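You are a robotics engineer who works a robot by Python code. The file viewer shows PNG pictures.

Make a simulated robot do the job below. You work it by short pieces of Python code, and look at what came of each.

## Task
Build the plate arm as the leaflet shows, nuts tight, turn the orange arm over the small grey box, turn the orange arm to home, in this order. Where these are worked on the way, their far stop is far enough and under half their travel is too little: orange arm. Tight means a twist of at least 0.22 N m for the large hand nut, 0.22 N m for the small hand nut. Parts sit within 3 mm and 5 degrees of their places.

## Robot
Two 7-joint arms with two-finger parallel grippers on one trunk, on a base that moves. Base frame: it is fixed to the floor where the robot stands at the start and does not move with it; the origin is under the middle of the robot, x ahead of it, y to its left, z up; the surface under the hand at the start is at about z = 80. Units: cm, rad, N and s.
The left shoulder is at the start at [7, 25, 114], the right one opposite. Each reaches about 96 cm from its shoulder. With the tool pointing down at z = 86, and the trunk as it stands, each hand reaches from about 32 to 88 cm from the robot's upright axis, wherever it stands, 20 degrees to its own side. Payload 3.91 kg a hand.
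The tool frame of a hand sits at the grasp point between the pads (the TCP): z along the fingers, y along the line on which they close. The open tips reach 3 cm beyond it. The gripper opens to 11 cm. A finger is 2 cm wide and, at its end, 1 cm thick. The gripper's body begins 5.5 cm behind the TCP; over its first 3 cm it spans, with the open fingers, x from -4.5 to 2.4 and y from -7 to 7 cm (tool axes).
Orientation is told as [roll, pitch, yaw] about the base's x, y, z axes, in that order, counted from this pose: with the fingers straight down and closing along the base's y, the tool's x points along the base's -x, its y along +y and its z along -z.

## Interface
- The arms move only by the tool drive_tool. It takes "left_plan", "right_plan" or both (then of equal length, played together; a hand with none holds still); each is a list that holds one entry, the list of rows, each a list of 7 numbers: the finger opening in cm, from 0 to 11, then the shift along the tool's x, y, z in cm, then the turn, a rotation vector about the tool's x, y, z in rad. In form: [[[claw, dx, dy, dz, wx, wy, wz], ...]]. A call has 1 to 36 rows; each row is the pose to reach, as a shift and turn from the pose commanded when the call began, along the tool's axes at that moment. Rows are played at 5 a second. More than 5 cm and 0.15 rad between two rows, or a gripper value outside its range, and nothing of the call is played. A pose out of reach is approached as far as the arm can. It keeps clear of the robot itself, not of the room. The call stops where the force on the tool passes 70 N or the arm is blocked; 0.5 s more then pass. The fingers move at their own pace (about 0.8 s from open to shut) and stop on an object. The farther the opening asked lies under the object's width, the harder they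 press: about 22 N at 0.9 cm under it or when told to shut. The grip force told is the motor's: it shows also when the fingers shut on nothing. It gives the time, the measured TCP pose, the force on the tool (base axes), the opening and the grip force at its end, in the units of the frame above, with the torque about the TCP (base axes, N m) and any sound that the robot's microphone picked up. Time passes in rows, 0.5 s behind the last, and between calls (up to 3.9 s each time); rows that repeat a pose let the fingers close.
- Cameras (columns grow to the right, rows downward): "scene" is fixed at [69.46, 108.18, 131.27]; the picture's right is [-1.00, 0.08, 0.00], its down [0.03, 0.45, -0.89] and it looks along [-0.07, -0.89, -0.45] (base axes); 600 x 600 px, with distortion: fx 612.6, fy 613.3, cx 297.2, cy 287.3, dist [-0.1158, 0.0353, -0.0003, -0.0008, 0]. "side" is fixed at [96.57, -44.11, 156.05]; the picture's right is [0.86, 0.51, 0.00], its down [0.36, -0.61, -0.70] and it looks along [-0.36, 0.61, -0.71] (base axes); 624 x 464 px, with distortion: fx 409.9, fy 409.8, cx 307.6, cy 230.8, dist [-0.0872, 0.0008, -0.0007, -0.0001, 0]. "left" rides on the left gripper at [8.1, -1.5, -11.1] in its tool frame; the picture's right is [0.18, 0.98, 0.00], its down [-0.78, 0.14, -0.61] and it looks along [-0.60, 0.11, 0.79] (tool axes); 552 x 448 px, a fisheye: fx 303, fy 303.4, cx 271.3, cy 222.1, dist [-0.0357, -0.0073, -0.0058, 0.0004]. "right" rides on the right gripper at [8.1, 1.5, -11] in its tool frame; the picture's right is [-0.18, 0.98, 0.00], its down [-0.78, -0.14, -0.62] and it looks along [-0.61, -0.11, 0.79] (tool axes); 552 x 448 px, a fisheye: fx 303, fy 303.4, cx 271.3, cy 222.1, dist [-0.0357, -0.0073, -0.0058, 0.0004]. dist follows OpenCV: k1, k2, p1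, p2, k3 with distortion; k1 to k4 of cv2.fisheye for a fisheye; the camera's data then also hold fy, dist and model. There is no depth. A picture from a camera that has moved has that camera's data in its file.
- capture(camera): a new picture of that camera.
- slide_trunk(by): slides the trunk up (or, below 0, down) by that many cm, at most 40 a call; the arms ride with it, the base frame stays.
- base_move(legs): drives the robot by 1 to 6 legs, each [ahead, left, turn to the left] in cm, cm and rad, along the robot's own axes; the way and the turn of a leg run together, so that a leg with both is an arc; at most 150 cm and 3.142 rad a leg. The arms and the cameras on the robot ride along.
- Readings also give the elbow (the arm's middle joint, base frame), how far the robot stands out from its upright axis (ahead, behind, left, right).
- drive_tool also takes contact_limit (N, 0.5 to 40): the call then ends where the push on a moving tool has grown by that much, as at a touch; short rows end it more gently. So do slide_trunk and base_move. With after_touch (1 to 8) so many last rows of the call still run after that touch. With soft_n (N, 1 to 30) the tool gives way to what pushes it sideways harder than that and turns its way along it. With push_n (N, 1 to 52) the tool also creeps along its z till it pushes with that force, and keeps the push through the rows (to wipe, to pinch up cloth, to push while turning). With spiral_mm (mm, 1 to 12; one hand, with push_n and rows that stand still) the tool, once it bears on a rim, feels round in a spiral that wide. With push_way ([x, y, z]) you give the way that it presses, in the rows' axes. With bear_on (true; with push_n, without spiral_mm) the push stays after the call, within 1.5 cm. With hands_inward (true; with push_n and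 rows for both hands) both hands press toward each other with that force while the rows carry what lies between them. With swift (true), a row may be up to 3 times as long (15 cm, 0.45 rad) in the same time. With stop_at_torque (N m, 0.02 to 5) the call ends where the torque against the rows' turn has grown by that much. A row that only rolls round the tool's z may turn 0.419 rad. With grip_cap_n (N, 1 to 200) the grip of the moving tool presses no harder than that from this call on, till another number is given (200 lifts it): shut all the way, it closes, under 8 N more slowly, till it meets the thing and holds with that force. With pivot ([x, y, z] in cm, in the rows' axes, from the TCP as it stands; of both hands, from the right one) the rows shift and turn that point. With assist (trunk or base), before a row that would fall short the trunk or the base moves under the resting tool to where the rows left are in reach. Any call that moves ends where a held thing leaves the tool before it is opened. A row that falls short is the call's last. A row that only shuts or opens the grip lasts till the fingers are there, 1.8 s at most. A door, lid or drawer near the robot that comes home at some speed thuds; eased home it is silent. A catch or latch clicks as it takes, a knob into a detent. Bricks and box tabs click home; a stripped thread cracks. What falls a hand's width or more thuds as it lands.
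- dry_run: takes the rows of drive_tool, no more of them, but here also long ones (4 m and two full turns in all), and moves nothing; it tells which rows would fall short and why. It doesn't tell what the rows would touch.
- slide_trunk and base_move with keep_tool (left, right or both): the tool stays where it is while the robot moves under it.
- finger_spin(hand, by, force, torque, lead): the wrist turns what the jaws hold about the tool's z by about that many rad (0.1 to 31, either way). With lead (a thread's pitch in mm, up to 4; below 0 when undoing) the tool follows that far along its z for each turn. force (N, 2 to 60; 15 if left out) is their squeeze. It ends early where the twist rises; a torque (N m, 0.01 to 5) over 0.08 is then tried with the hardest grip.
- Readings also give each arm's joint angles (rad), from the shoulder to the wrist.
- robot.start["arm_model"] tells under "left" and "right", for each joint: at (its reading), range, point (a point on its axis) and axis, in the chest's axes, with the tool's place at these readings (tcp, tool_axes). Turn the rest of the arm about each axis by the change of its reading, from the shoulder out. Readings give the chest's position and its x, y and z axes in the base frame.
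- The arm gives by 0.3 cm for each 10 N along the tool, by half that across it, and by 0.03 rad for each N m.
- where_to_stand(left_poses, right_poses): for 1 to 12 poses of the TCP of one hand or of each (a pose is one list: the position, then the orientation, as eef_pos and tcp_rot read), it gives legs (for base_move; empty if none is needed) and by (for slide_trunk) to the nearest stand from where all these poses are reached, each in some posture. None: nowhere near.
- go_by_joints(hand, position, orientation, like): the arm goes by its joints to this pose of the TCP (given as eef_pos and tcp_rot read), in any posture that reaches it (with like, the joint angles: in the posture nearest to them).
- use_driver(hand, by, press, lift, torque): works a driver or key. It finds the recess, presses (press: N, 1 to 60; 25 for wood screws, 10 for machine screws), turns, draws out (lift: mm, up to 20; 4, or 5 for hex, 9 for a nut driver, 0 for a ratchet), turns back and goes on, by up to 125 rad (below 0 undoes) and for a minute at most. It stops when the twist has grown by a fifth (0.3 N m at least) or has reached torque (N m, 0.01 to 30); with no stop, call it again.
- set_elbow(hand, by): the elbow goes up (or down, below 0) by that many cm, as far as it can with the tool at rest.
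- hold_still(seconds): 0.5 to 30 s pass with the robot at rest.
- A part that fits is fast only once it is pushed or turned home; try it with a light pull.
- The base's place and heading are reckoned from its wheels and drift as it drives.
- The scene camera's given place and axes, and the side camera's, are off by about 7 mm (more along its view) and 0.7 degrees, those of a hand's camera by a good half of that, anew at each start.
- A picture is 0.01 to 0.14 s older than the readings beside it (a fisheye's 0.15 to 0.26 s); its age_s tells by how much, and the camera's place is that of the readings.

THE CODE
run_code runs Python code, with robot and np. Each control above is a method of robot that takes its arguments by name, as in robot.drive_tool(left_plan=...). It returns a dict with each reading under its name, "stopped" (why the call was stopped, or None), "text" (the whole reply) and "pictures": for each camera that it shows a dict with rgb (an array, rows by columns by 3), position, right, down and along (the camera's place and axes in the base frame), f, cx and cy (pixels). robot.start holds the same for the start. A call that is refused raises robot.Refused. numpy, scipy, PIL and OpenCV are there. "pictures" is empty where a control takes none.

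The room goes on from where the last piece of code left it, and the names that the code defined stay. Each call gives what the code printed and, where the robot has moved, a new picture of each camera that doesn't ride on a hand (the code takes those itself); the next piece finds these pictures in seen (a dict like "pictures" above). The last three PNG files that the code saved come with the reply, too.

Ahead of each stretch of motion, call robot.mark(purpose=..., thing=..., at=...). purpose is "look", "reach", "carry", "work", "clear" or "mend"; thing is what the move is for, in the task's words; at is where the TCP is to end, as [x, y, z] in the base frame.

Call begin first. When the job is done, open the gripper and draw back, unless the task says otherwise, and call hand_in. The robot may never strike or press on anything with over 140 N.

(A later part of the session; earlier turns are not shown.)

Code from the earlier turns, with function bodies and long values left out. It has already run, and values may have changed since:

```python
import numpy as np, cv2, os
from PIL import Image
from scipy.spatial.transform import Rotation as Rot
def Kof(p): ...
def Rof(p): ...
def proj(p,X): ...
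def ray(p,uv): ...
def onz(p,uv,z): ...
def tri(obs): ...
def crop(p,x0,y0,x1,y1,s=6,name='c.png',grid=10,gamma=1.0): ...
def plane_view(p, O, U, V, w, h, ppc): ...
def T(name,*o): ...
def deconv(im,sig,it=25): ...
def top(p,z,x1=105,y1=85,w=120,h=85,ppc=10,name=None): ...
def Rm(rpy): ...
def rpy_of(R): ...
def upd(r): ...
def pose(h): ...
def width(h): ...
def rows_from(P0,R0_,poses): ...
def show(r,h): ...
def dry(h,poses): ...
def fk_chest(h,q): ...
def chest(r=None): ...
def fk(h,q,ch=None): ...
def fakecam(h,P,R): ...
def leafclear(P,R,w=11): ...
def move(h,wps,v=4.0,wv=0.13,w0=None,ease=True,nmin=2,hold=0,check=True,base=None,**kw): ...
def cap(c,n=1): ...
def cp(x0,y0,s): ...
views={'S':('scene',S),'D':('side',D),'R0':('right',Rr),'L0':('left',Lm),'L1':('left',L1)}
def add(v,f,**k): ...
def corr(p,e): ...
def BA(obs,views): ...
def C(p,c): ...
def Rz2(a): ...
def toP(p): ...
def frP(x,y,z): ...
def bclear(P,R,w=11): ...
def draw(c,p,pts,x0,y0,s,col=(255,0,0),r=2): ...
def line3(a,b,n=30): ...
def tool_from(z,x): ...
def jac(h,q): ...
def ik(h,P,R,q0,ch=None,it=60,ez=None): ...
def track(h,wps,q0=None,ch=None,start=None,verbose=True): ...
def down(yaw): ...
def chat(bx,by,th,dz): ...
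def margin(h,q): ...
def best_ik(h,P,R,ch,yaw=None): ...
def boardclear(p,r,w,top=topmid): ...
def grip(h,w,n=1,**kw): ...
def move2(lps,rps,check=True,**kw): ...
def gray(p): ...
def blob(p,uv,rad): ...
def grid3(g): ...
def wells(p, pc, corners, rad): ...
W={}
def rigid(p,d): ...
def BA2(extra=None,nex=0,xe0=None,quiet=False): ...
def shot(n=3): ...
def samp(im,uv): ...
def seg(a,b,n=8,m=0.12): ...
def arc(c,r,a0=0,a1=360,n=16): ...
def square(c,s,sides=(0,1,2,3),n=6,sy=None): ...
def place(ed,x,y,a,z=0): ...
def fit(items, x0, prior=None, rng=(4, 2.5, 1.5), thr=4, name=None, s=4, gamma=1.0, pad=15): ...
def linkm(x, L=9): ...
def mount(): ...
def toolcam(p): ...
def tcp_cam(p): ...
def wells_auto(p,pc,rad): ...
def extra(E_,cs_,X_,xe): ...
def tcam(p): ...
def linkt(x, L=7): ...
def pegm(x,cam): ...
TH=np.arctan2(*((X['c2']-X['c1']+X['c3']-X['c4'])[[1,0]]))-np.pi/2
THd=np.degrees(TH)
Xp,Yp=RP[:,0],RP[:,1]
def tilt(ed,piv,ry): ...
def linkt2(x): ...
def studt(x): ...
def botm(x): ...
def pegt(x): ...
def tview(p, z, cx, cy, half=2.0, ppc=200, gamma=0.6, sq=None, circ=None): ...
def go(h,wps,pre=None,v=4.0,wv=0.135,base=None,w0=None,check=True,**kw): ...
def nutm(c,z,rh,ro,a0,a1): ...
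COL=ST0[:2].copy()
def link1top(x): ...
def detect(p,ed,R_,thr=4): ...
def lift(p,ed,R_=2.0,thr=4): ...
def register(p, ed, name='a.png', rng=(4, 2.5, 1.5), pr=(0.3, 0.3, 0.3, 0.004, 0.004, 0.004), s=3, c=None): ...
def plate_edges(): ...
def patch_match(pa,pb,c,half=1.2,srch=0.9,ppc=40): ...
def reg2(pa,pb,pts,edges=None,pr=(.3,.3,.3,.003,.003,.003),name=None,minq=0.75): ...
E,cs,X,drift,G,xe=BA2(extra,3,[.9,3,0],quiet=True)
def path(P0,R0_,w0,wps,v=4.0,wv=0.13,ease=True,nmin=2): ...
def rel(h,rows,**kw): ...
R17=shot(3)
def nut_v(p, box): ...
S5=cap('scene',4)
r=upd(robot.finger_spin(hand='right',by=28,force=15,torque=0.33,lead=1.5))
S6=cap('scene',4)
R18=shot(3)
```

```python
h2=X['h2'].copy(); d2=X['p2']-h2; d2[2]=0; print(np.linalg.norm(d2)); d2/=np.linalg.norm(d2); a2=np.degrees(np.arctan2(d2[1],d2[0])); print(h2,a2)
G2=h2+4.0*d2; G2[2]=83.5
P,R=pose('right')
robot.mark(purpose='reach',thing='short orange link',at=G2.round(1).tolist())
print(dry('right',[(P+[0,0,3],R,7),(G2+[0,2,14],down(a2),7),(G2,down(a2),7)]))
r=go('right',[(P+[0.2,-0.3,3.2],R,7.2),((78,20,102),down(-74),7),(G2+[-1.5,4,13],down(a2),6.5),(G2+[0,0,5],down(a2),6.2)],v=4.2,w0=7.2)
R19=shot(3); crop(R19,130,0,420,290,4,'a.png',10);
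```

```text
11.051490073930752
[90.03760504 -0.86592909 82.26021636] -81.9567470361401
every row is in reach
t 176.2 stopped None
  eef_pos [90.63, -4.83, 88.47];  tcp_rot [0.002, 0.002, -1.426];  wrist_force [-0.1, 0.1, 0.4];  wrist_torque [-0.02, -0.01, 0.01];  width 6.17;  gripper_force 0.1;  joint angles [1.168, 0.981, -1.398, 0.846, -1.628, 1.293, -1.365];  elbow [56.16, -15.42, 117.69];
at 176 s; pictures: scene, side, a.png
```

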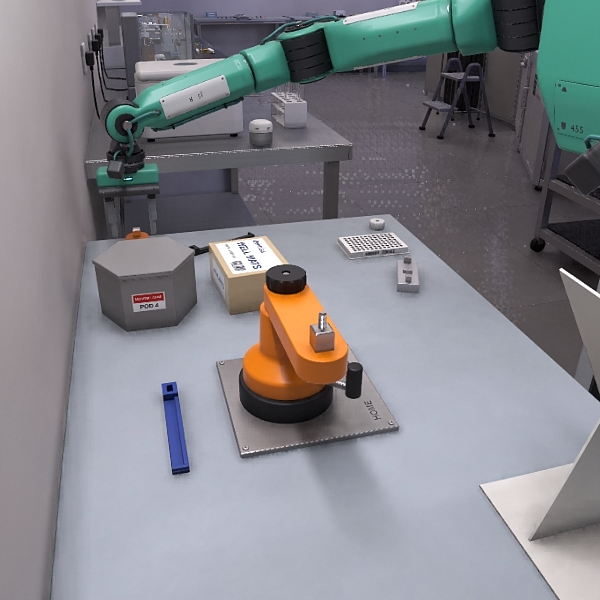

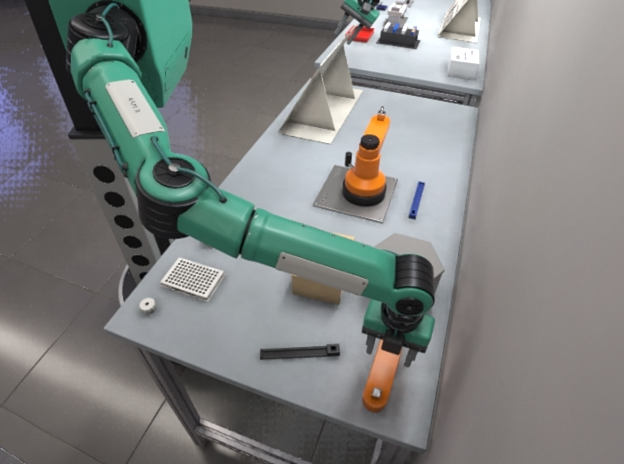

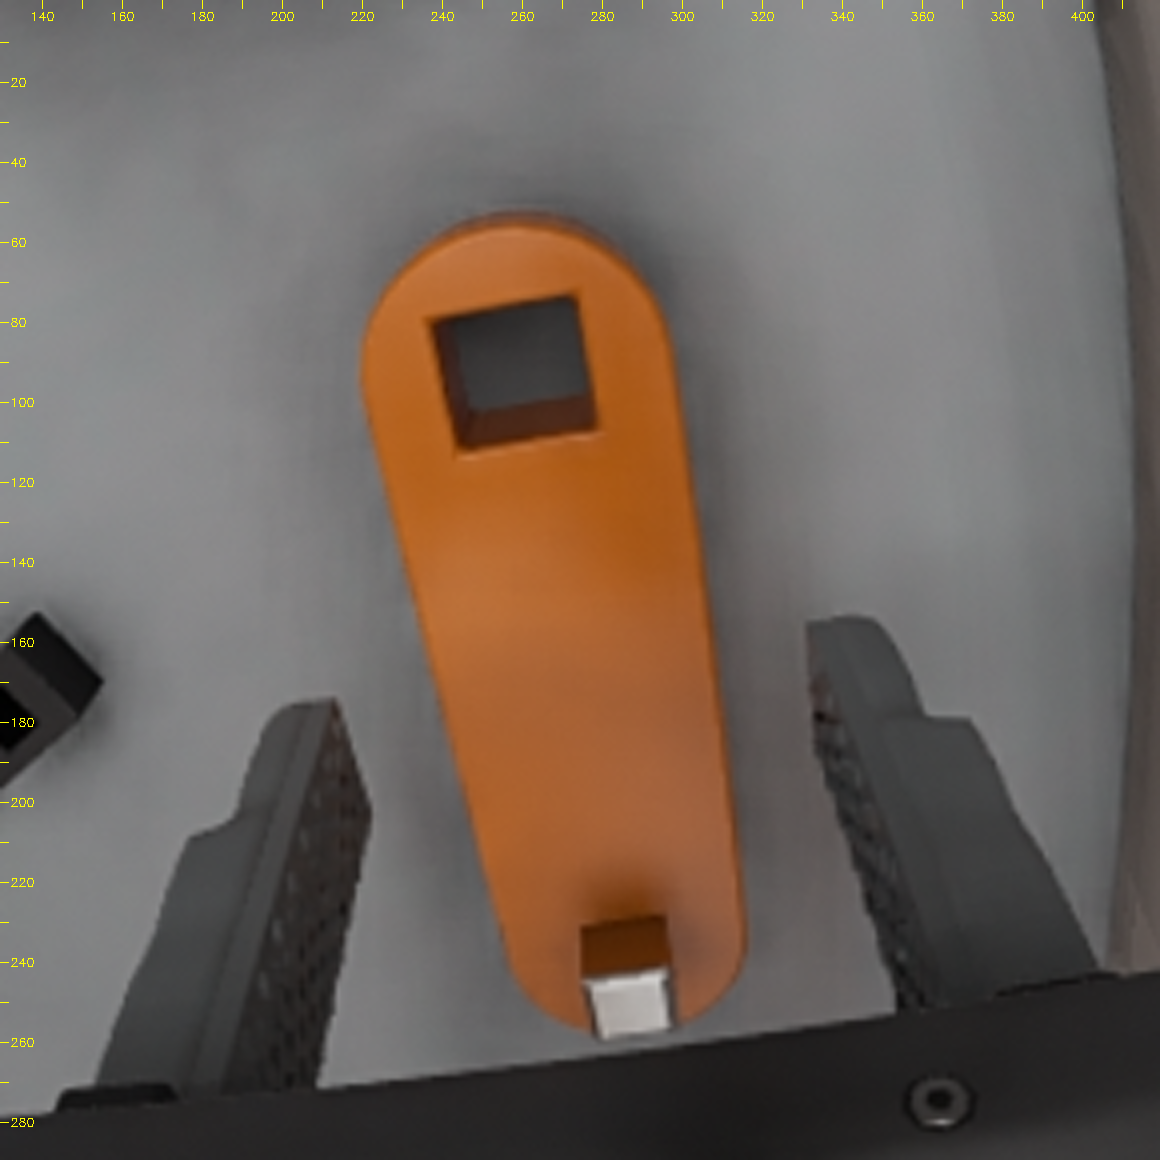

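```python
def pose_avg(p):
    (P1,R1_),(P2,R2_)=tcp_cam(p),p['tcp']; return (P1+P2)/2,Rot.from_matrix([R1_,R2_]).mean().as_matrix()
P,R=pose_avg(R19); z=P[2]-82.28; print(P,z)
xt=fit([(tcam(R19),lambda x:linkt(x,9))],[4.0,0,np.pi,2.1,4.4,z],[1,1,.1,.3,.3,.001],name='a.png',s=4)
f=cp(130,0,4); print(onz(tcam(R19),[f(584,980),f(668,968),f(673,1029),f(596,1040)],z-1.55).round(2))
hW=P+R@np.r_[xt[:2],z]; yaw=np.degrees(rpy_of(R)[2]-(xt[2]-np.pi)); print(hW,yaw)
Rt=down(yaw); G2=hW-Rt@np.array([4.0,0,0]); G2[2]=83.5
r=move('right',[(G2+[0,0,2.5],Rt,6.2),(G2,Rt,6.2)],v=1.0,base=(P,R),contact_limit=8)
if r and not r['stopped']:
    r=grip('right',0); R20=shot(3)
    xt2=fit([(tcam(R20),lambda x:linkt(x,6))],[4.0,0,np.pi,xt[3],xt[4],1.2],[1,1,.1,.02,.02,.5],name='b.png',s=4)
```

```text
[90.73013752 -4.75283286 88.58050854] 6.3005085378787555
fit [ 4.072 -0.18   3.148  2.138  4.508  6.301] med px 0.11 n ['52/52']
[[-6.14 -0.95  4.75]
 [-6.13  0.54  4.75]
 [-7.64  0.45  4.75]
 [-7.65 -0.98  4.75]]
[89.98056591 -0.73984556 82.28434071] -82.04520631786586
t 178.8 stopped None
  eef_pos [90.36, -4.73, 83.35];  tcp_rot [0.0, 0.001, -1.436];  wrist_force [0.4, -0.1, 0.6];  wrist_torque [-0.03, 0.01, 0.01];  width 6.17;  gripper_force 0.0;  joint angles [1.098, 0.916, -1.395, 0.744, -1.611, 1.218, -1.401];  elbow [56.26, -13.47, 115.24];
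t 179.8 stopped None
  eef_pos [90.4, -4.74, 83.39];  tcp_rot [-0.002, 0.001, -1.436];  wrist_force [-1.0, -0.2, 0.8];  wrist_torque [-0.01, -0.01, -0.02];  width 4.54;  gripper_force 21.5;  joint angles [1.098, 0.913, -1.395, 0.737, -1.609, 1.222, -1.405];  elbow [56.54, -13.3, 115.54];
fit [ 3.887 -0.043  3.132  2.129  4.512  1.2  ] med px 0.13 n ['46/52']
at 180 s; pictures: scene, side, a.png, b.png
```

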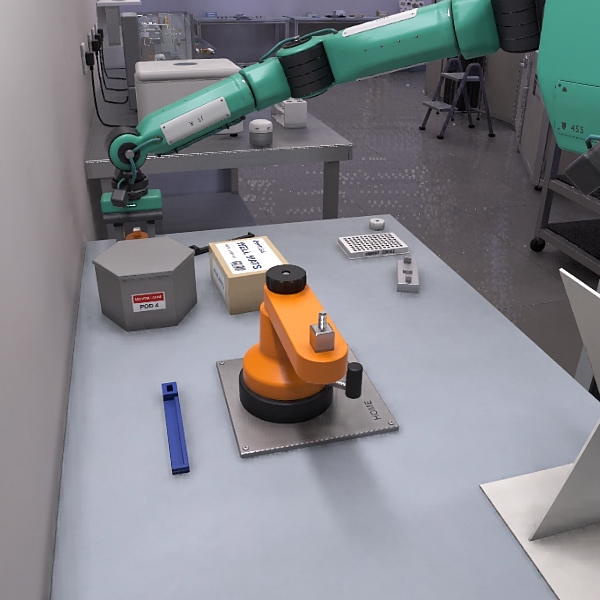

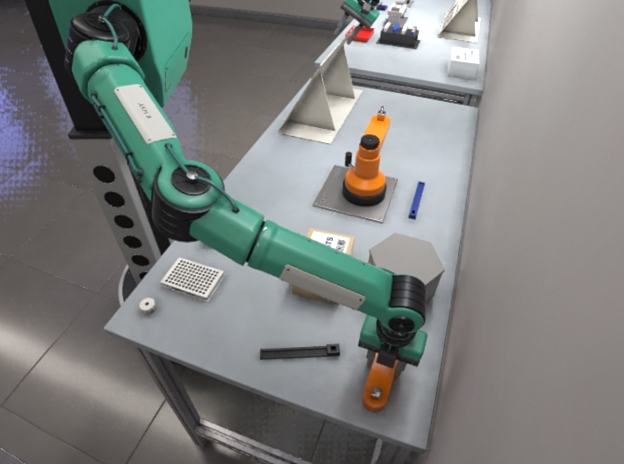

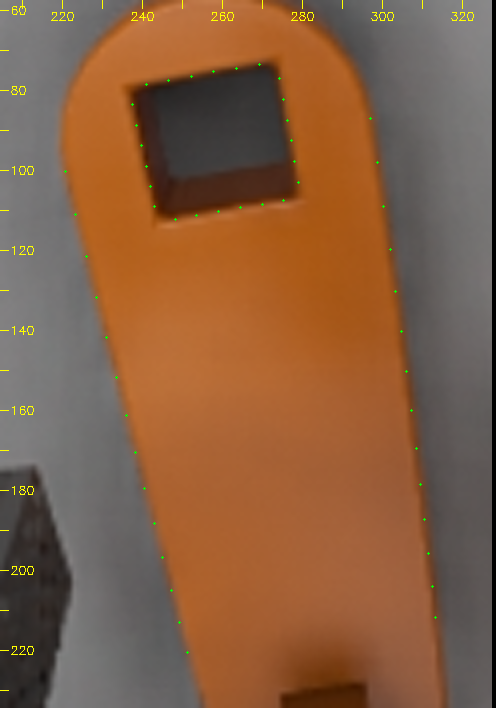

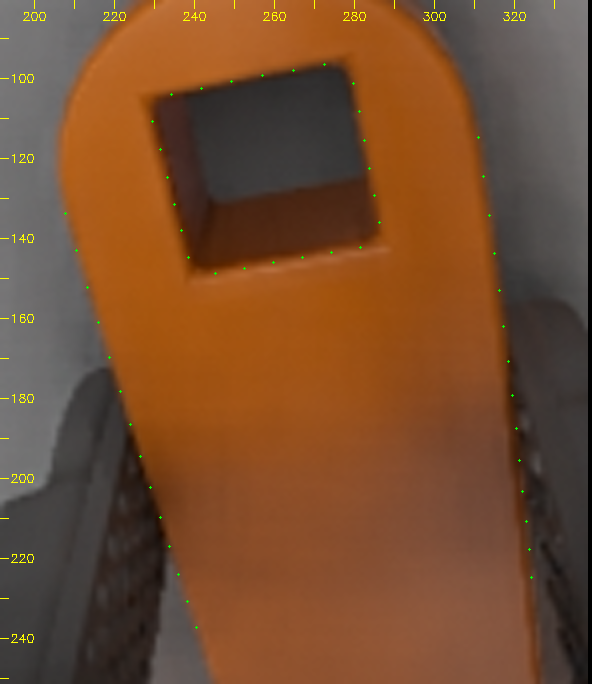

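```python
def fixedcam(name,n=4):
    p=cap(name,n); q=dict(cs['S' if name=='scene' else 'D']); q['rgb']=p['rgb']; return q
Sn,Dn=fixedcam('scene'),fixedcam('side')
def pegm2(x,cam,z1,z0,s):
    if cam=='S': ed=square((0,0,z0),s,(0,1))+[seg((-s/2,s/2,z0),(-s/2,s/2,z1)),seg((s/2,-s/2,z0),(s/2,-s/2,z1))]
    else: ed=square((0,0,z0),s,(3,))+[seg((-s/2,-s/2,z0),(-s/2,-s/2,z1)),seg((s/2,s/2,z0),(s/2,s/2,z1))]
    return place(ed,x[0],x[1],x[2],x[3])
g=frP(-0.3,14,0)
xp=fit([(Sn,lambda x:pegm2(x,'S',2.2,0,2.0)),(Dn,lambda x:pegm2(x,'D',2.2,0,2.0))],[g[0],g[1],TH+0.02,96.65],[.5,.3,.03,.2],rng=(3,2,1.2),name='b.png',s=10,pad=22)
print(toP([xp[0],xp[1],0]),np.degrees(xp[2]))
# link1 and handle yaw from the last hand picture at the column
R18c=C(R18,'right')
xk=fit([(R18c,lambda x:place([seg((3,2.65,0),(8,2.65,0),14,0),seg((3,-2.65,0),(8,-2.65,0),14,0)],COL[0]+x[0]*Xp[0],COL[1]+x[0]*Xp[1],x[1],x[2]))],[0,TH+np.pi/2+0.02,96.65],[.3,.1,.3],rng=(4,2,1.2))
f=cp(130,0,4); hh=toP(onz(R18c,[f(238,171)],88.05))[0]; print(np.degrees(xk[1])-90-THd, hh, np.degrees(np.arctan2(hh[1],hh[0])), toP(onz(R18c,[f(128,37),f(928,84),f(809,743),f(156,705)],80.45)).round(2))
```

```text
fit [61.93  55.65   0.166 96.561] med px 0.19 n ['28/28', '22/22']
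[[-0.27128088 14.03879528  0.        ]] 9.508646158082591
fit [7.4000e-02 1.7630e+00 9.6639e+01] med px 0.17 n ['22/28']
1.3664921823008118 [-6.86057498  6.43322691 88.05      ] 136.84121984899298 [[-11.86   9.81  80.45]
 [  7.98   9.77  80.45]
 [  8.05 -10.01  80.45]
 [-11.78 -10.1   80.45]]
at 180 s; pictures: b.png
```

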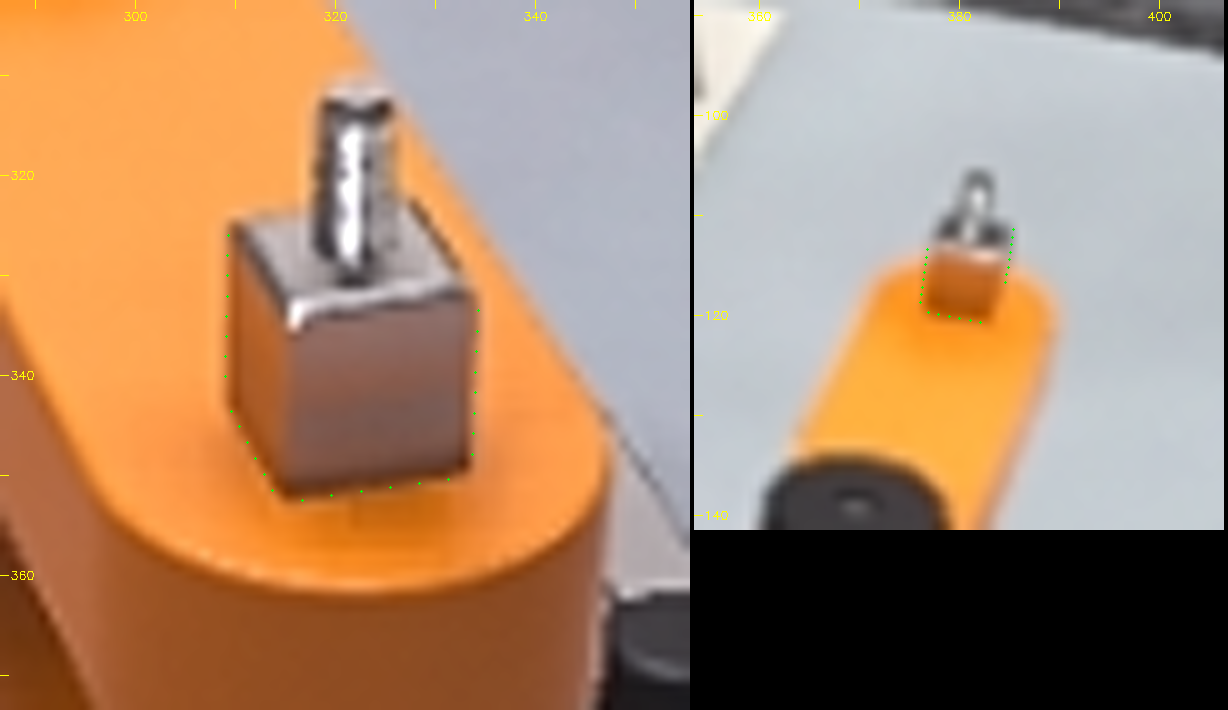

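```python
PG1=np.array([61.93,55.65,98.8]); yawA=THd+1.3
Rt=down(yawA-180); hb=np.array([3.89,-0.04,3.5])
tgt=PG1+[0,0,0.45]-Rt@hb; print(tgt)
P,R=pose('right')
robot.mark(purpose='carry',thing='short orange link, onto the long link',at=(tgt-[0,0,2.65]).round(1).tolist())
ps=path(P,R,0,[(P+[-0.3,0.3,4],R,0),(P+[-5,7,16],down(-92),0),((70,30,107),down(-135),0),(tgt+[0.6,-2.0,4.2],down(yawA-177),0),(tgt+[0,0,2.6],Rt,0)],v=4.3,wv=0.135)
ps=ps[:-1]+[(tgt+[0,0,z],Rt,0) for z in (2.3,1.7,1.0,0.4,0.1,0.0)]
print(len(ps)); t=dry('right',ps); print(t)
if 'every row' in t:
    r=upd(robot.drive_tool(right_plan=[rows_from(P,R,ps)])); show(r,'right')
    R21=shot(6); crop(R21,130,0,420,290,4,'a.png',10)
    zz=pose_avg(R21)[0][2]-98.8; print(zz)
    Image.fromarray(np.concatenate([tview(R21,zz,3.89,-0.04,1.7,sq=[2.0],circ=[0.8]),tview(R21,zz-1.85,3.89,-0.04,1.7,circ=[0.7])],1)).save('b.png')
```

```text
[ 58.11871546  54.87037821 102.75      ]
27
every row is in reach
t 186.0 stopped None
  eef_pos [58.37, 54.8, 102.72];  tcp_rot [-0.002, 0.002, -2.948];  wrist_force [0.7, 0.4, -1.9];  wrist_torque [-0.02, 0.0, -0.03];  width 4.54;  gripper_force 21.7;  joint angles [1.386, 0.152, -1.414, 1.3, -1.789, 1.639, 1.429];  elbow [57.71, 17.48, 120.06];
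3.9300186551024154
at 186 s; pictures: scene, side, a.png, b.png
```

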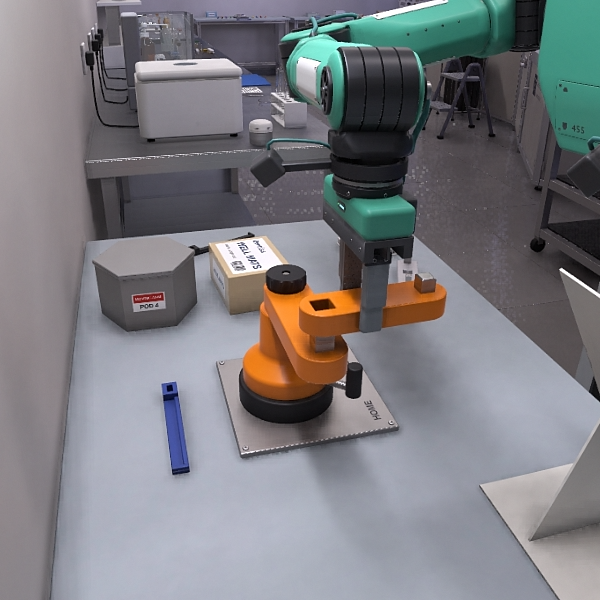

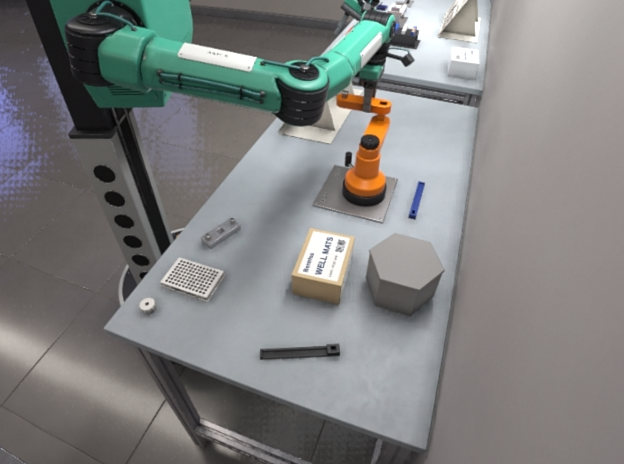

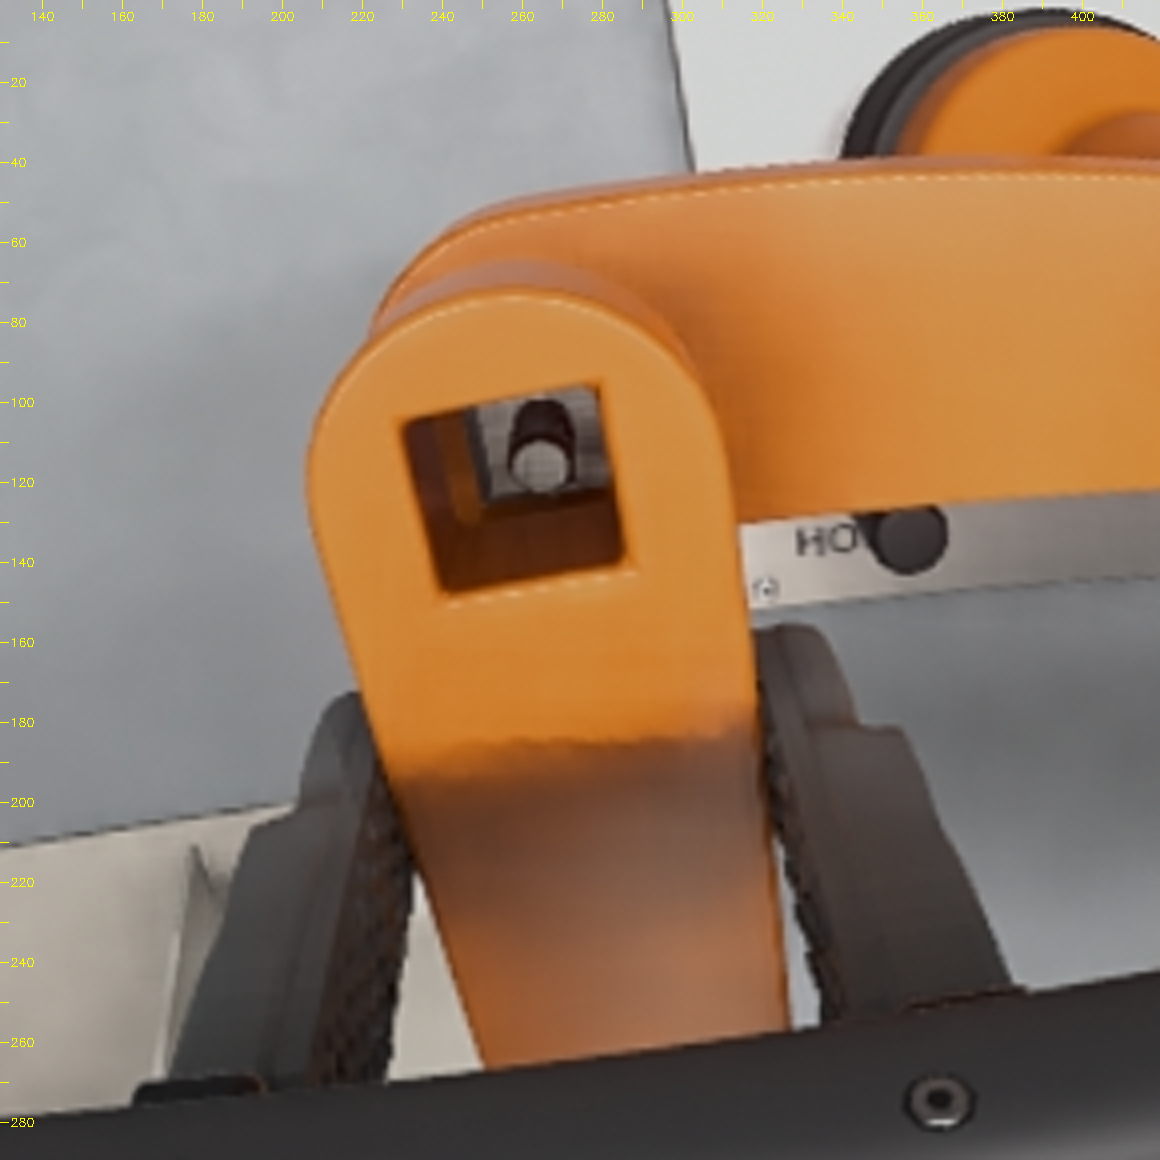

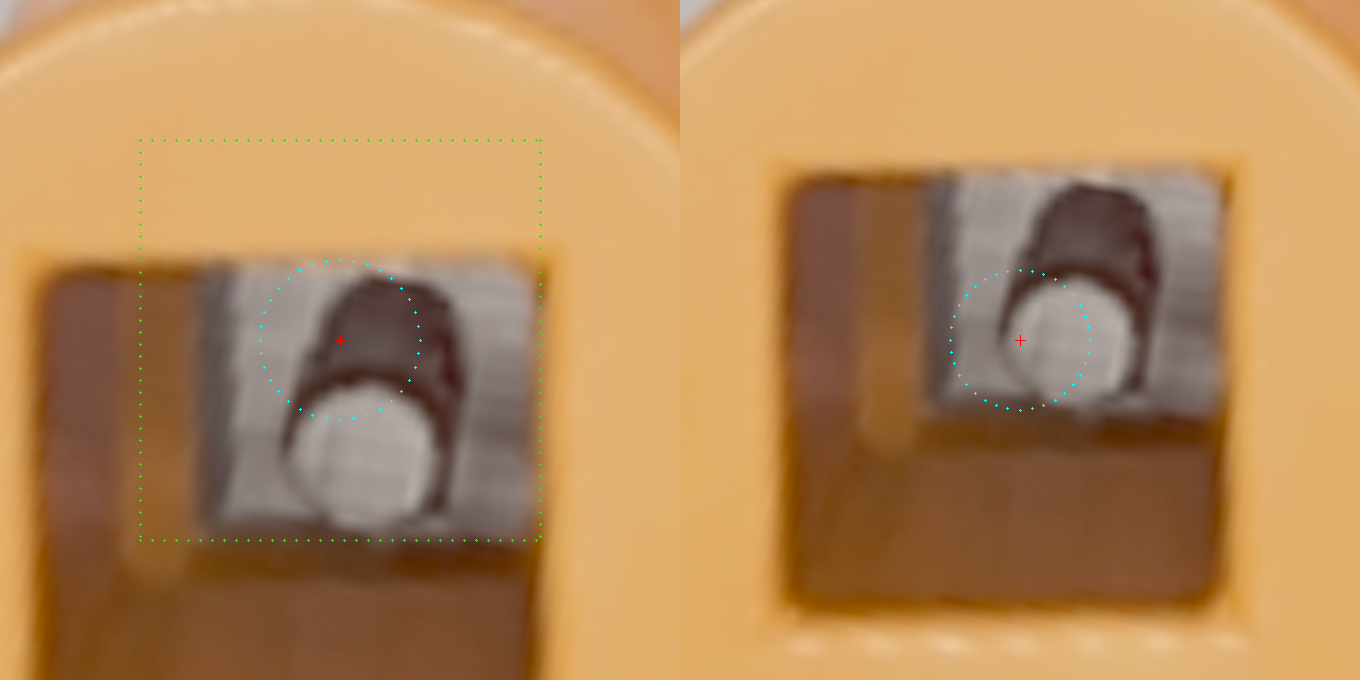

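```python
tc=tcam(R21)
def link2t(x):
    ed=square((0,0,0),2.129)+[seg((0,2.256,0),(7,2.256,0),14,0),seg((0,-2.256,0),(7,-2.256,0),14,0)]
    return tilt(place(ed,x[0],x[1],x[2],x[3]),(x[0],x[1],x[3]),x[4])
xt=fit([(tc,link2t)],[3.89,-0.02,np.pi,1.2,0],[1,1,1,1,.01],rng=(2,1.5))
# long link: runs along +y of the tool
xk=fit([(tc,lambda x:place([seg((2.65,3.5,0),(2.65,10,0),14,0),seg((-2.65,3.5,0),(-2.65,10,0),14,0)],x[0],0.2,x[1],x[2]))],[3.89,0,6.1],[1,.1,.3],rng=(2.5,1.5),name='a.png',s=5)
zp=xk[2]-2.2; zs0=zp-1.85
xs=fit([(tc,lambda x:[arc((x[0],x[1],zs0),x[2],-110,110,14)])],[3.88,0.2,0.33],None,rng=(1.5,1.),name='b.png',s=12,pad=25)
xq=fit([(tc,pegt)],[3.88,0.22,0,2.0],[.1,.1,.1,.001],rng=(1.5,1.),name='c.png',s=12,pad=20)
```

```text
fit [ 3.927e+00 -3.900e-02  3.131e+00  1.203e+00 -3.000e-03] med px 0.23 n ['49/52']
fit [4.119 0.009 5.478] med px 0.11 n ['28/28']
fit [3.88  0.181 0.312] med px 0.26 n ['8/14']
fit [ 3.917  0.303 -0.015  2.   ] med px 0.14 n ['14/20']
at 186 s; pictures: a.png, b.png, c.png
```

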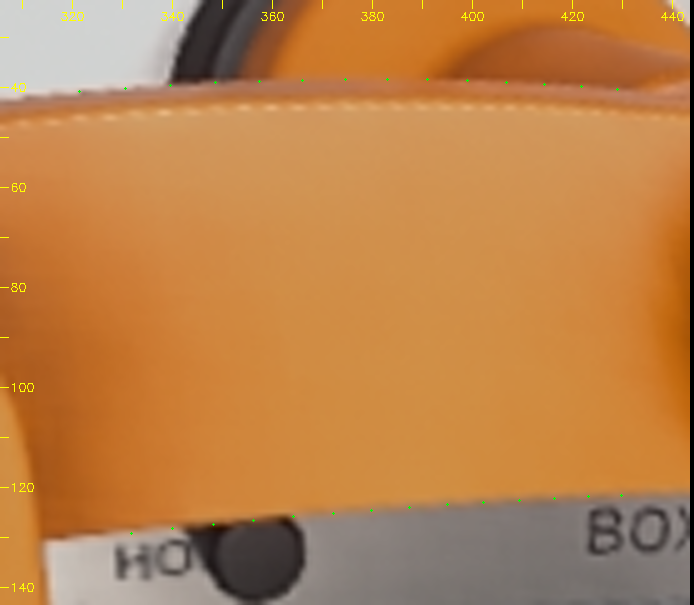

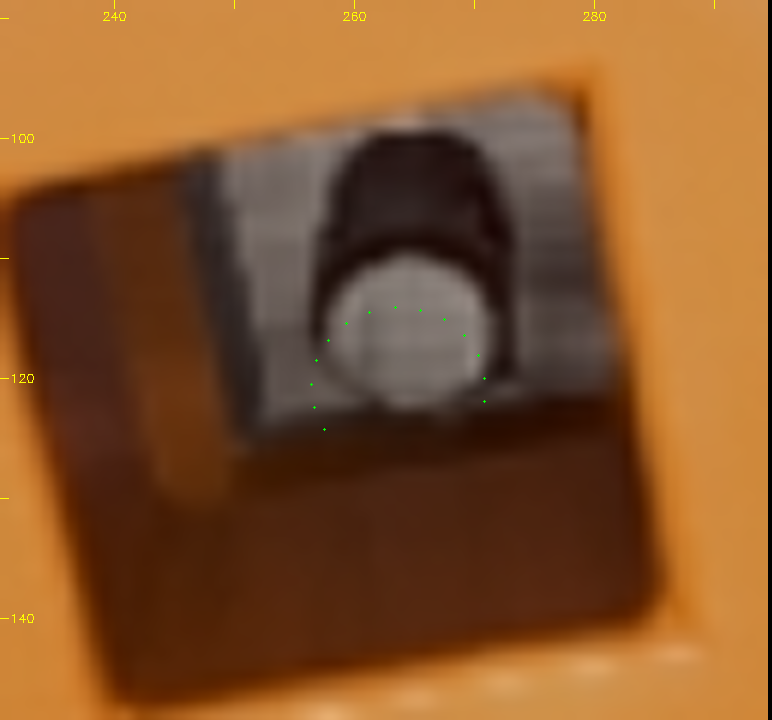

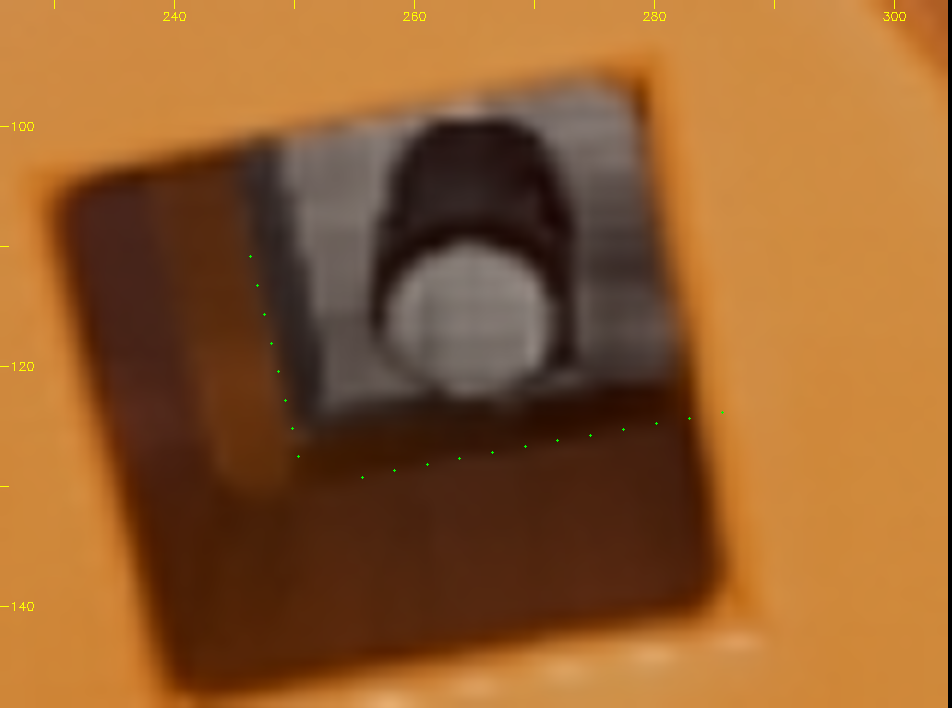

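```python
xk=fit([(tc,lambda x:place([seg((2.67,3.5,2.6),(2.67,9,2.6),14,0),seg((-2.67,3.5,0.05),(-2.67,10,0.05),14,0)],x[0],0.2,x[1],x[2]))],[3.89,0,6.1],[1,.1,.3],rng=(2.5,1.5))
zp=3.93; zs0=zp-1.85
xs=fit([(tc,lambda x:[arc((x[0],x[1],zs0),x[2],-130,130,16)])],[3.87,0.21,0.32],None,rng=(1.2,1.),name='b.png',s=12,pad=25)
xq=fit([(tc,pegt)],[3.88,0.22,0,2.0],[.1,.1,.1,.001],rng=(1.2,1.),name='c.png',s=12,pad=20)
```

```text
fit [3.86  0.009 6.158] med px 0.11 n ['28/28']
fit [3.889 0.216 0.294] med px 0.1 n ['16/16']
fit [3.918 0.249 0.022 2.   ] med px 0.09 n ['15/20']
at 186 s; pictures: b.png, c.png
```

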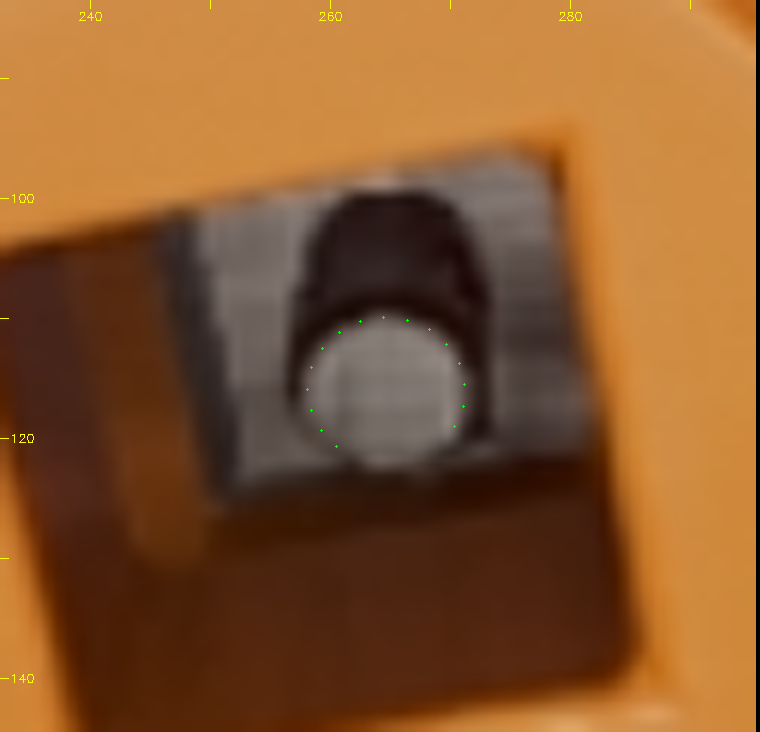

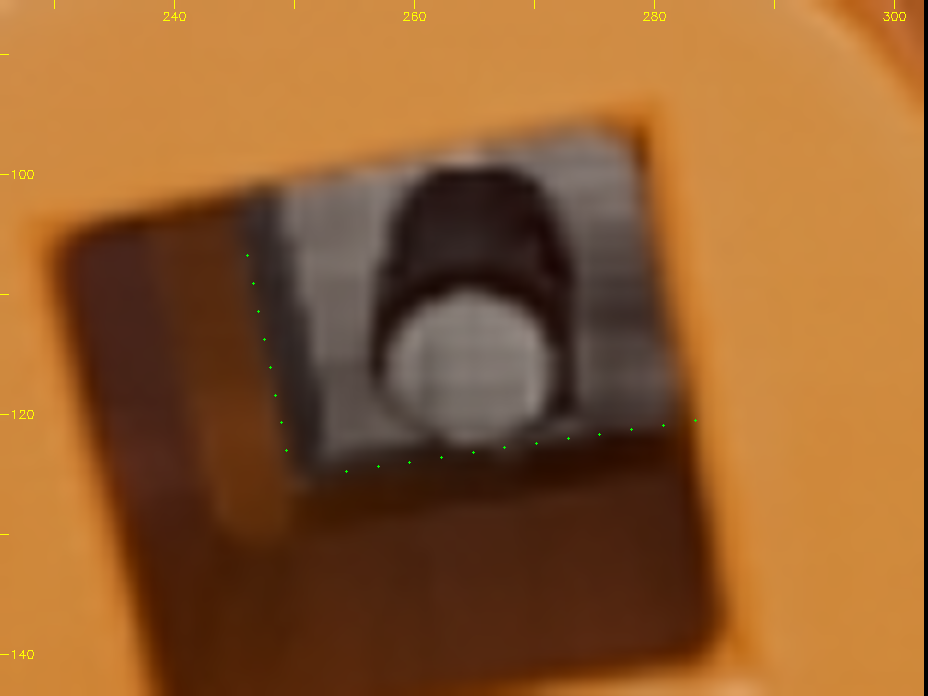

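```python
dx,dy,da=-0.03,0.26,0.018
r=rel('right',[[0,dx*0.7,dy*0.7,0.0,0,0,da*0.7]]+[[0,dx,dy,z,0,0,da] for z in (0.05,0.15,0.3,0.45,0.62,0.85,1.2,1.6,2.0,2.3,2.55,2.75,2.9)],contact_limit=6,pivot=[3.91,-0.04,0])
R22=shot(6); zz=pose_avg(R22)[0][2]-98.8; print(zz)
Image.fromarray(np.concatenate([tview(R22,zz,3.91,-0.04,1.7,sq=[2.0],circ=[0.8]),tview(R22,zz-1.85,3.91,-0.04,1.7,circ=[0.6])],1)).save('b.png')
```

```text
t 189.5 stopped stopped in row 14 (right hand): the force on the tool changed by as much as was asked; the commanded pose now lies on the row's line, as far along as the tool got
  eef_pos [58.23, 54.81, 100.21];  tcp_rot [0.0, 0.004, -2.964];  wrist_force [1.0, 3.3, -1.5];  wrist_torque [0.06, -0.06, 0.09];  width 4.54;  gripper_force 22.2;  joint angles [1.354, 0.152, -1.435, 1.293, -1.812, 1.606, 1.443];  elbow [57.32, 17.38, 118.71];
1.4257206662675799
at 189 s; pictures: scene, side, b.png
```

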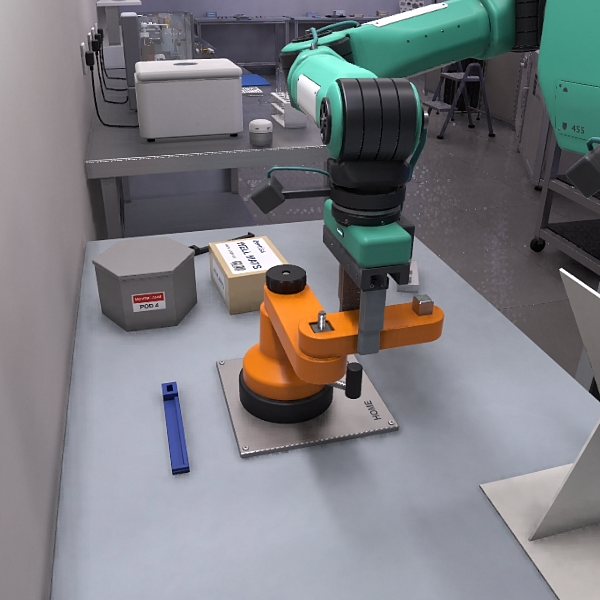

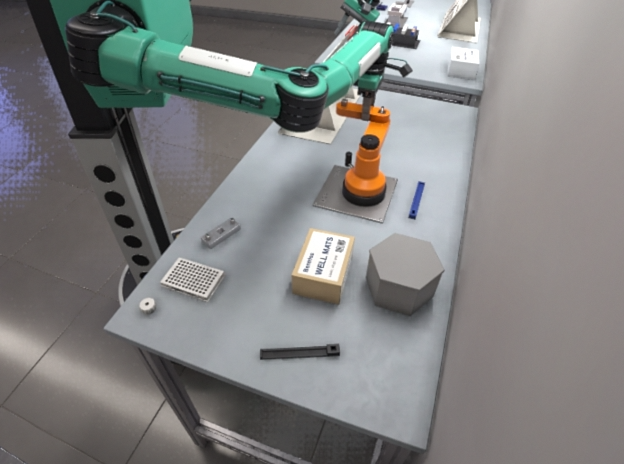

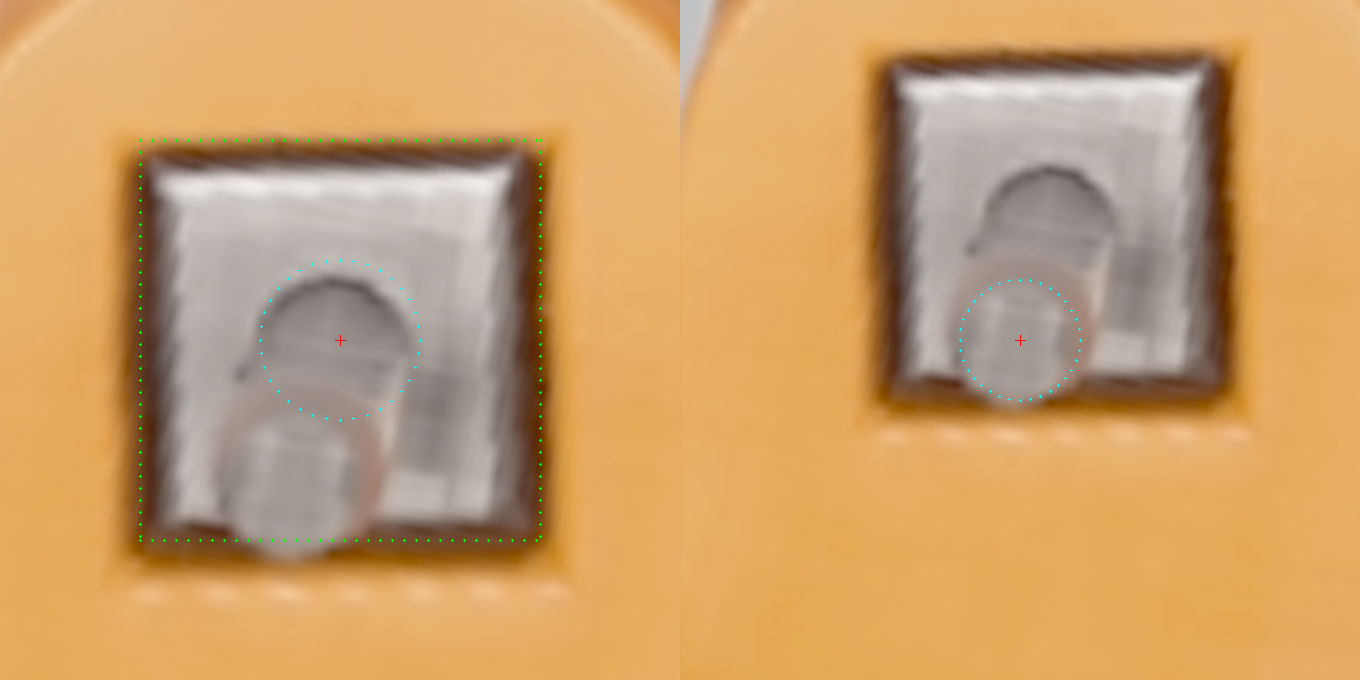

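```python
P,R=pose_avg(R22); ST1=P+R@np.array([3.89,-0.07,0]); print(ST1)
P,R=pose('right'); SN=X['sn'].copy(); print(SN); Rn=down(-125)
robot.mark(purpose='reach',thing='small hand nut',at=[round(SN[0],1),round(SN[1],1),83.4])
wps=[(P+[0,0,4.0],R,6.2),((57.5,42,105.5),down(-166),6),((56,14,100),down(-150),6),((48.5,-9,93.5),down(-133),5.5),(np.r_[SN[:2],88.5],Rn,5.2)]
track('right',wps)
r=go('right',wps,pre=[6.2],v=4.2)
R23=shot(3); c=crop(R23,130,0,420,290,4,None,10); draw(c,C(R23,'right'),[SN],130,0,4); Image.fromarray(c).save('a.png')
```

```text
[ 62.04386113  55.5322777  100.23805292]
[ 39.94610752 -17.99378777  81.73354077]
[ 58.2  54.8 104.2] err 0.0 [ 1.4   0.14 -1.41  1.29 -1.78  1.65  1.44] elbow [ 58.  18. 121.] wrist [ 58.  55. 123.]
[ 57.5  42.  105.5] err 0.0 [ 1.37  0.46 -1.38  1.71 -1.73  1.69  1.47] elbow [ 61.   5. 120.] wrist [ 58.  42. 125.]
[ 56.  14. 100.] err 0.0 [ 1.2   1.21 -1.4   2.24 -1.78  1.51  0.99] elbow [ 52. -23. 122.] wrist [ 56.  14. 119.]
[48.5 -9.  93.5] err 0.0 [ 0.97  1.88 -1.62  2.37 -1.93  1.01  0.27] elbow [ 33. -36. 133.] wrist [ 49.  -9. 113.]
[ 39.9 -18.   88.5] err 0.0 [ 0.84  2.04 -1.92  2.34 -2.18  0.65  0.08] elbow [ 28. -36. 138.] wrist [ 40. -18. 108.]
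t 195.9 stopped None
  eef_pos [39.76, -17.97, 88.72];  tcp_rot [-0.004, -0.001, -2.187];  wrist_force [0.9, 0.6, 0.5];  wrist_torque [-0.04, -0.02, -0.01];  width 5.19;  gripper_force 0.0;  joint angles [0.867, 2.056, -1.939, 2.347, -2.176, 0.663, 0.068];  elbow [26.73, -35.9, 137.43];
at 196 s; pictures: scene, side, a.png
```

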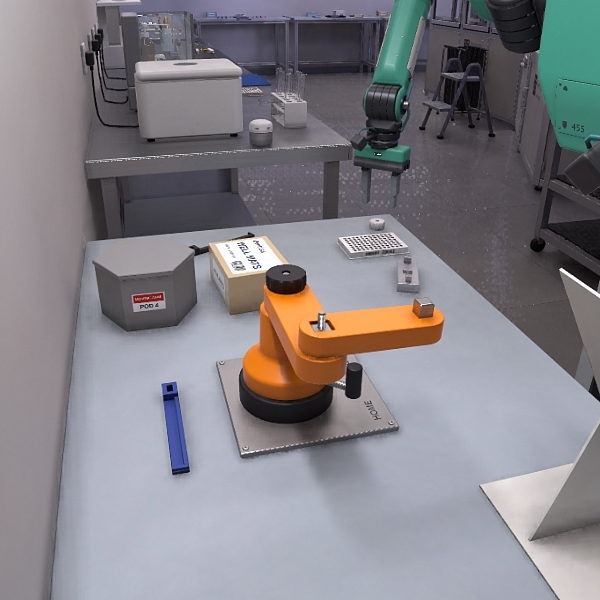

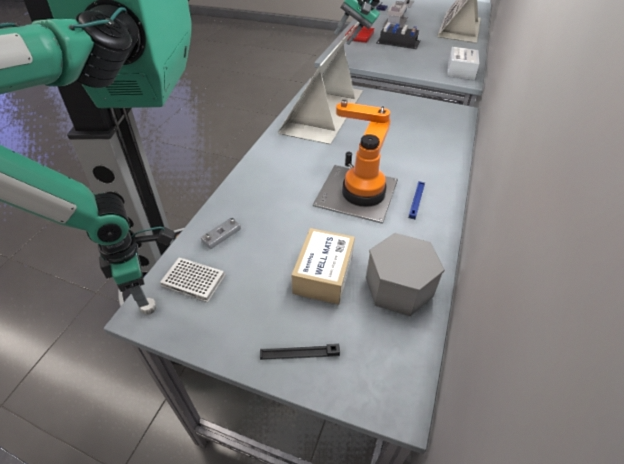

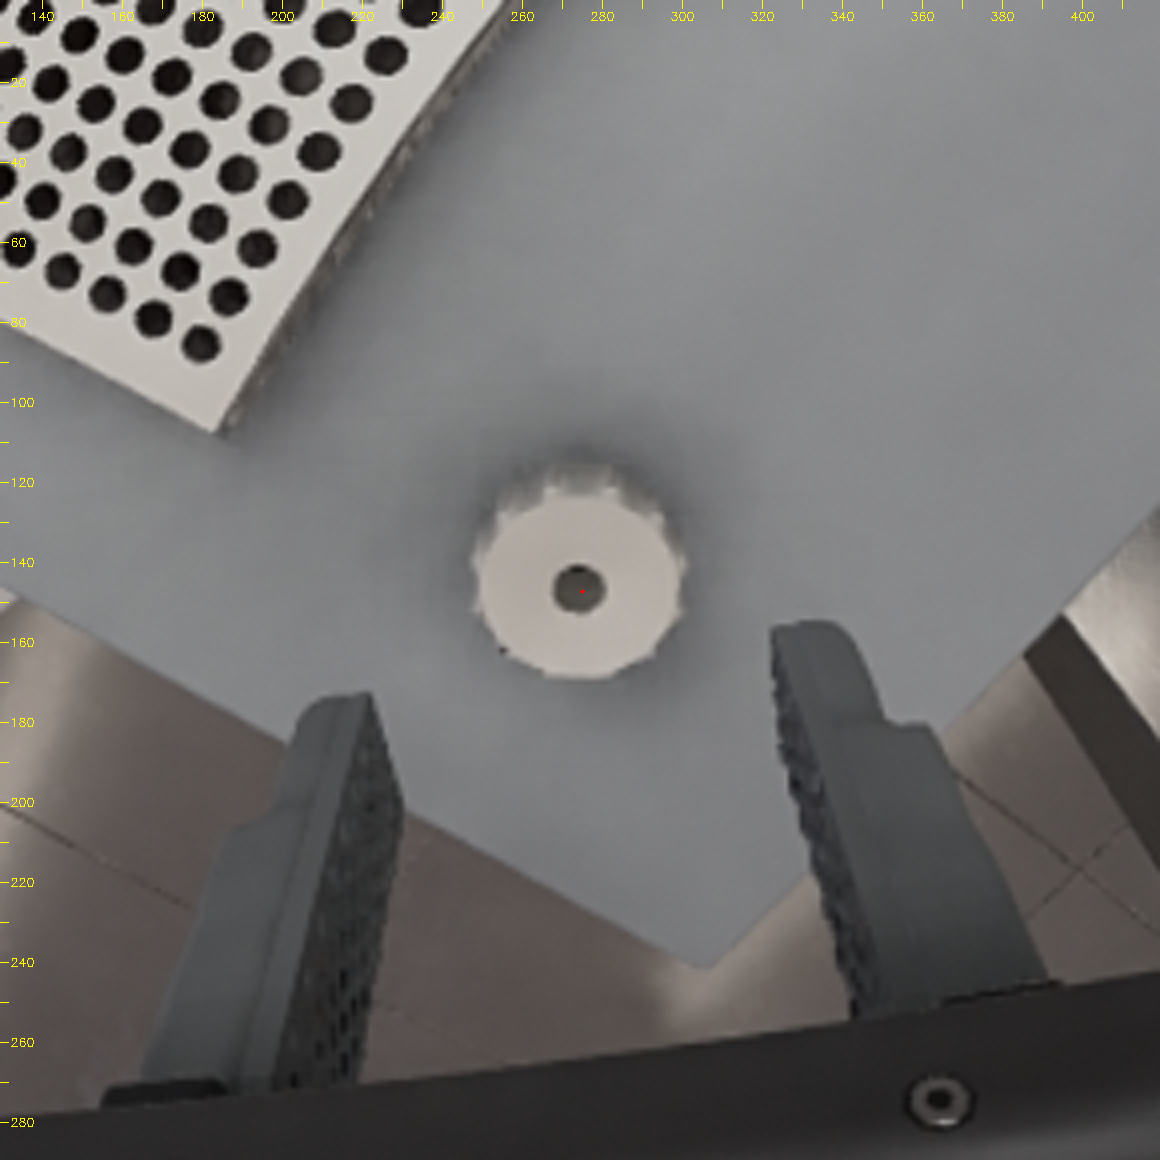

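```python
W['R23']=wells_auto(R23,C(R23,'right'),5.2); views['R23']=('right',R23); add('R23',cp(130,0,4),sn=(579,589))
E,cs,X,drift,G,xe=BA2(extra,3,[.9,3,0],quiet=True); SN=X['sn']; print(SN,G)
def tcp_from(pc):  # TCP pose that goes with a corrected camera
    tc=toolcam(pc); R=Rof(pc).T@Rof(tc); u,s,vt=np.linalg.svd(R); R=u@vt; return pc['position']-R@tc['position'],R
P,R=tcp_from(cs['R23']); print(P,pose_avg(R23)[0]); z=P[2]-SN[2]
xa2=fit([(tcam(R23),lambda x:nutm(x,z,x[2],x[3],-65,65))],[0,0.1,0.42,1.6],None,rng=(3,2,1.2),name='a.png',s=8)
nW=P+R@np.r_[xa2[:2],z]; tg_=np.r_[nW[:2],SN[2]+1.55]; print(z,tg_)
r=move('right',[(tg_+[0,0,2.5],Rn,5.2),(tg_,Rn,5.2)],v=1.0,base=(P,R),contact_limit=8)
R24=shot(3)
xb=fit([(tcam(R24),lambda x:nutm(x,x[2],xa2[2],xa2[3],-65,65))],[0,0,1.55],None,rng=(4,2,1.2),name='b.png',s=6,pad=40)
```

```text
42 42 [-0.7964289  -0.65565985]
right [-0.2573  0.1516  0.0399 -0.0034 -0.0067 -0.0011] +- [0.0266 0.0408 0.0736 0.0015 0.0015 0.0012]
drift [-0.0618 -0.1794 -0.0072] grid [43.2235 -6.8445 81.3278  0.1705  0.8993] cost 107.8
[ 39.93680219 -17.96337801  81.73152168] [43.22348064 -6.84454258 81.327825    0.17054068  0.89933508]
[ 39.7633028  -18.09867116  88.62961348] [ 39.75848977 -18.01776622  88.66092331]
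fit [0.21  0.086 0.418 1.601] med px 0.15 n ['42/44']
6.898091804049926 [ 39.93168927 -17.98223061  83.28152168]
t 198.8 stopped None
  eef_pos [39.88, -18.0, 83.03];  tcp_rot [-0.006, -0.003, -2.178];  wrist_force [-0.9, -0.2, -0.8];  wrist_torque [-0.02, 0.02, -0.01];  width 5.19;  gripper_force 0.1;  joint angles [0.911, 1.909, -2.08, 2.25, -2.34, 0.607, 0.223];  elbow [30.69, -35.86, 133.18];
fit [-0.095  0.112  1.561] med px 0.15 n ['40/44']
at 199 s; pictures: scene, side, a.png, b.png
```

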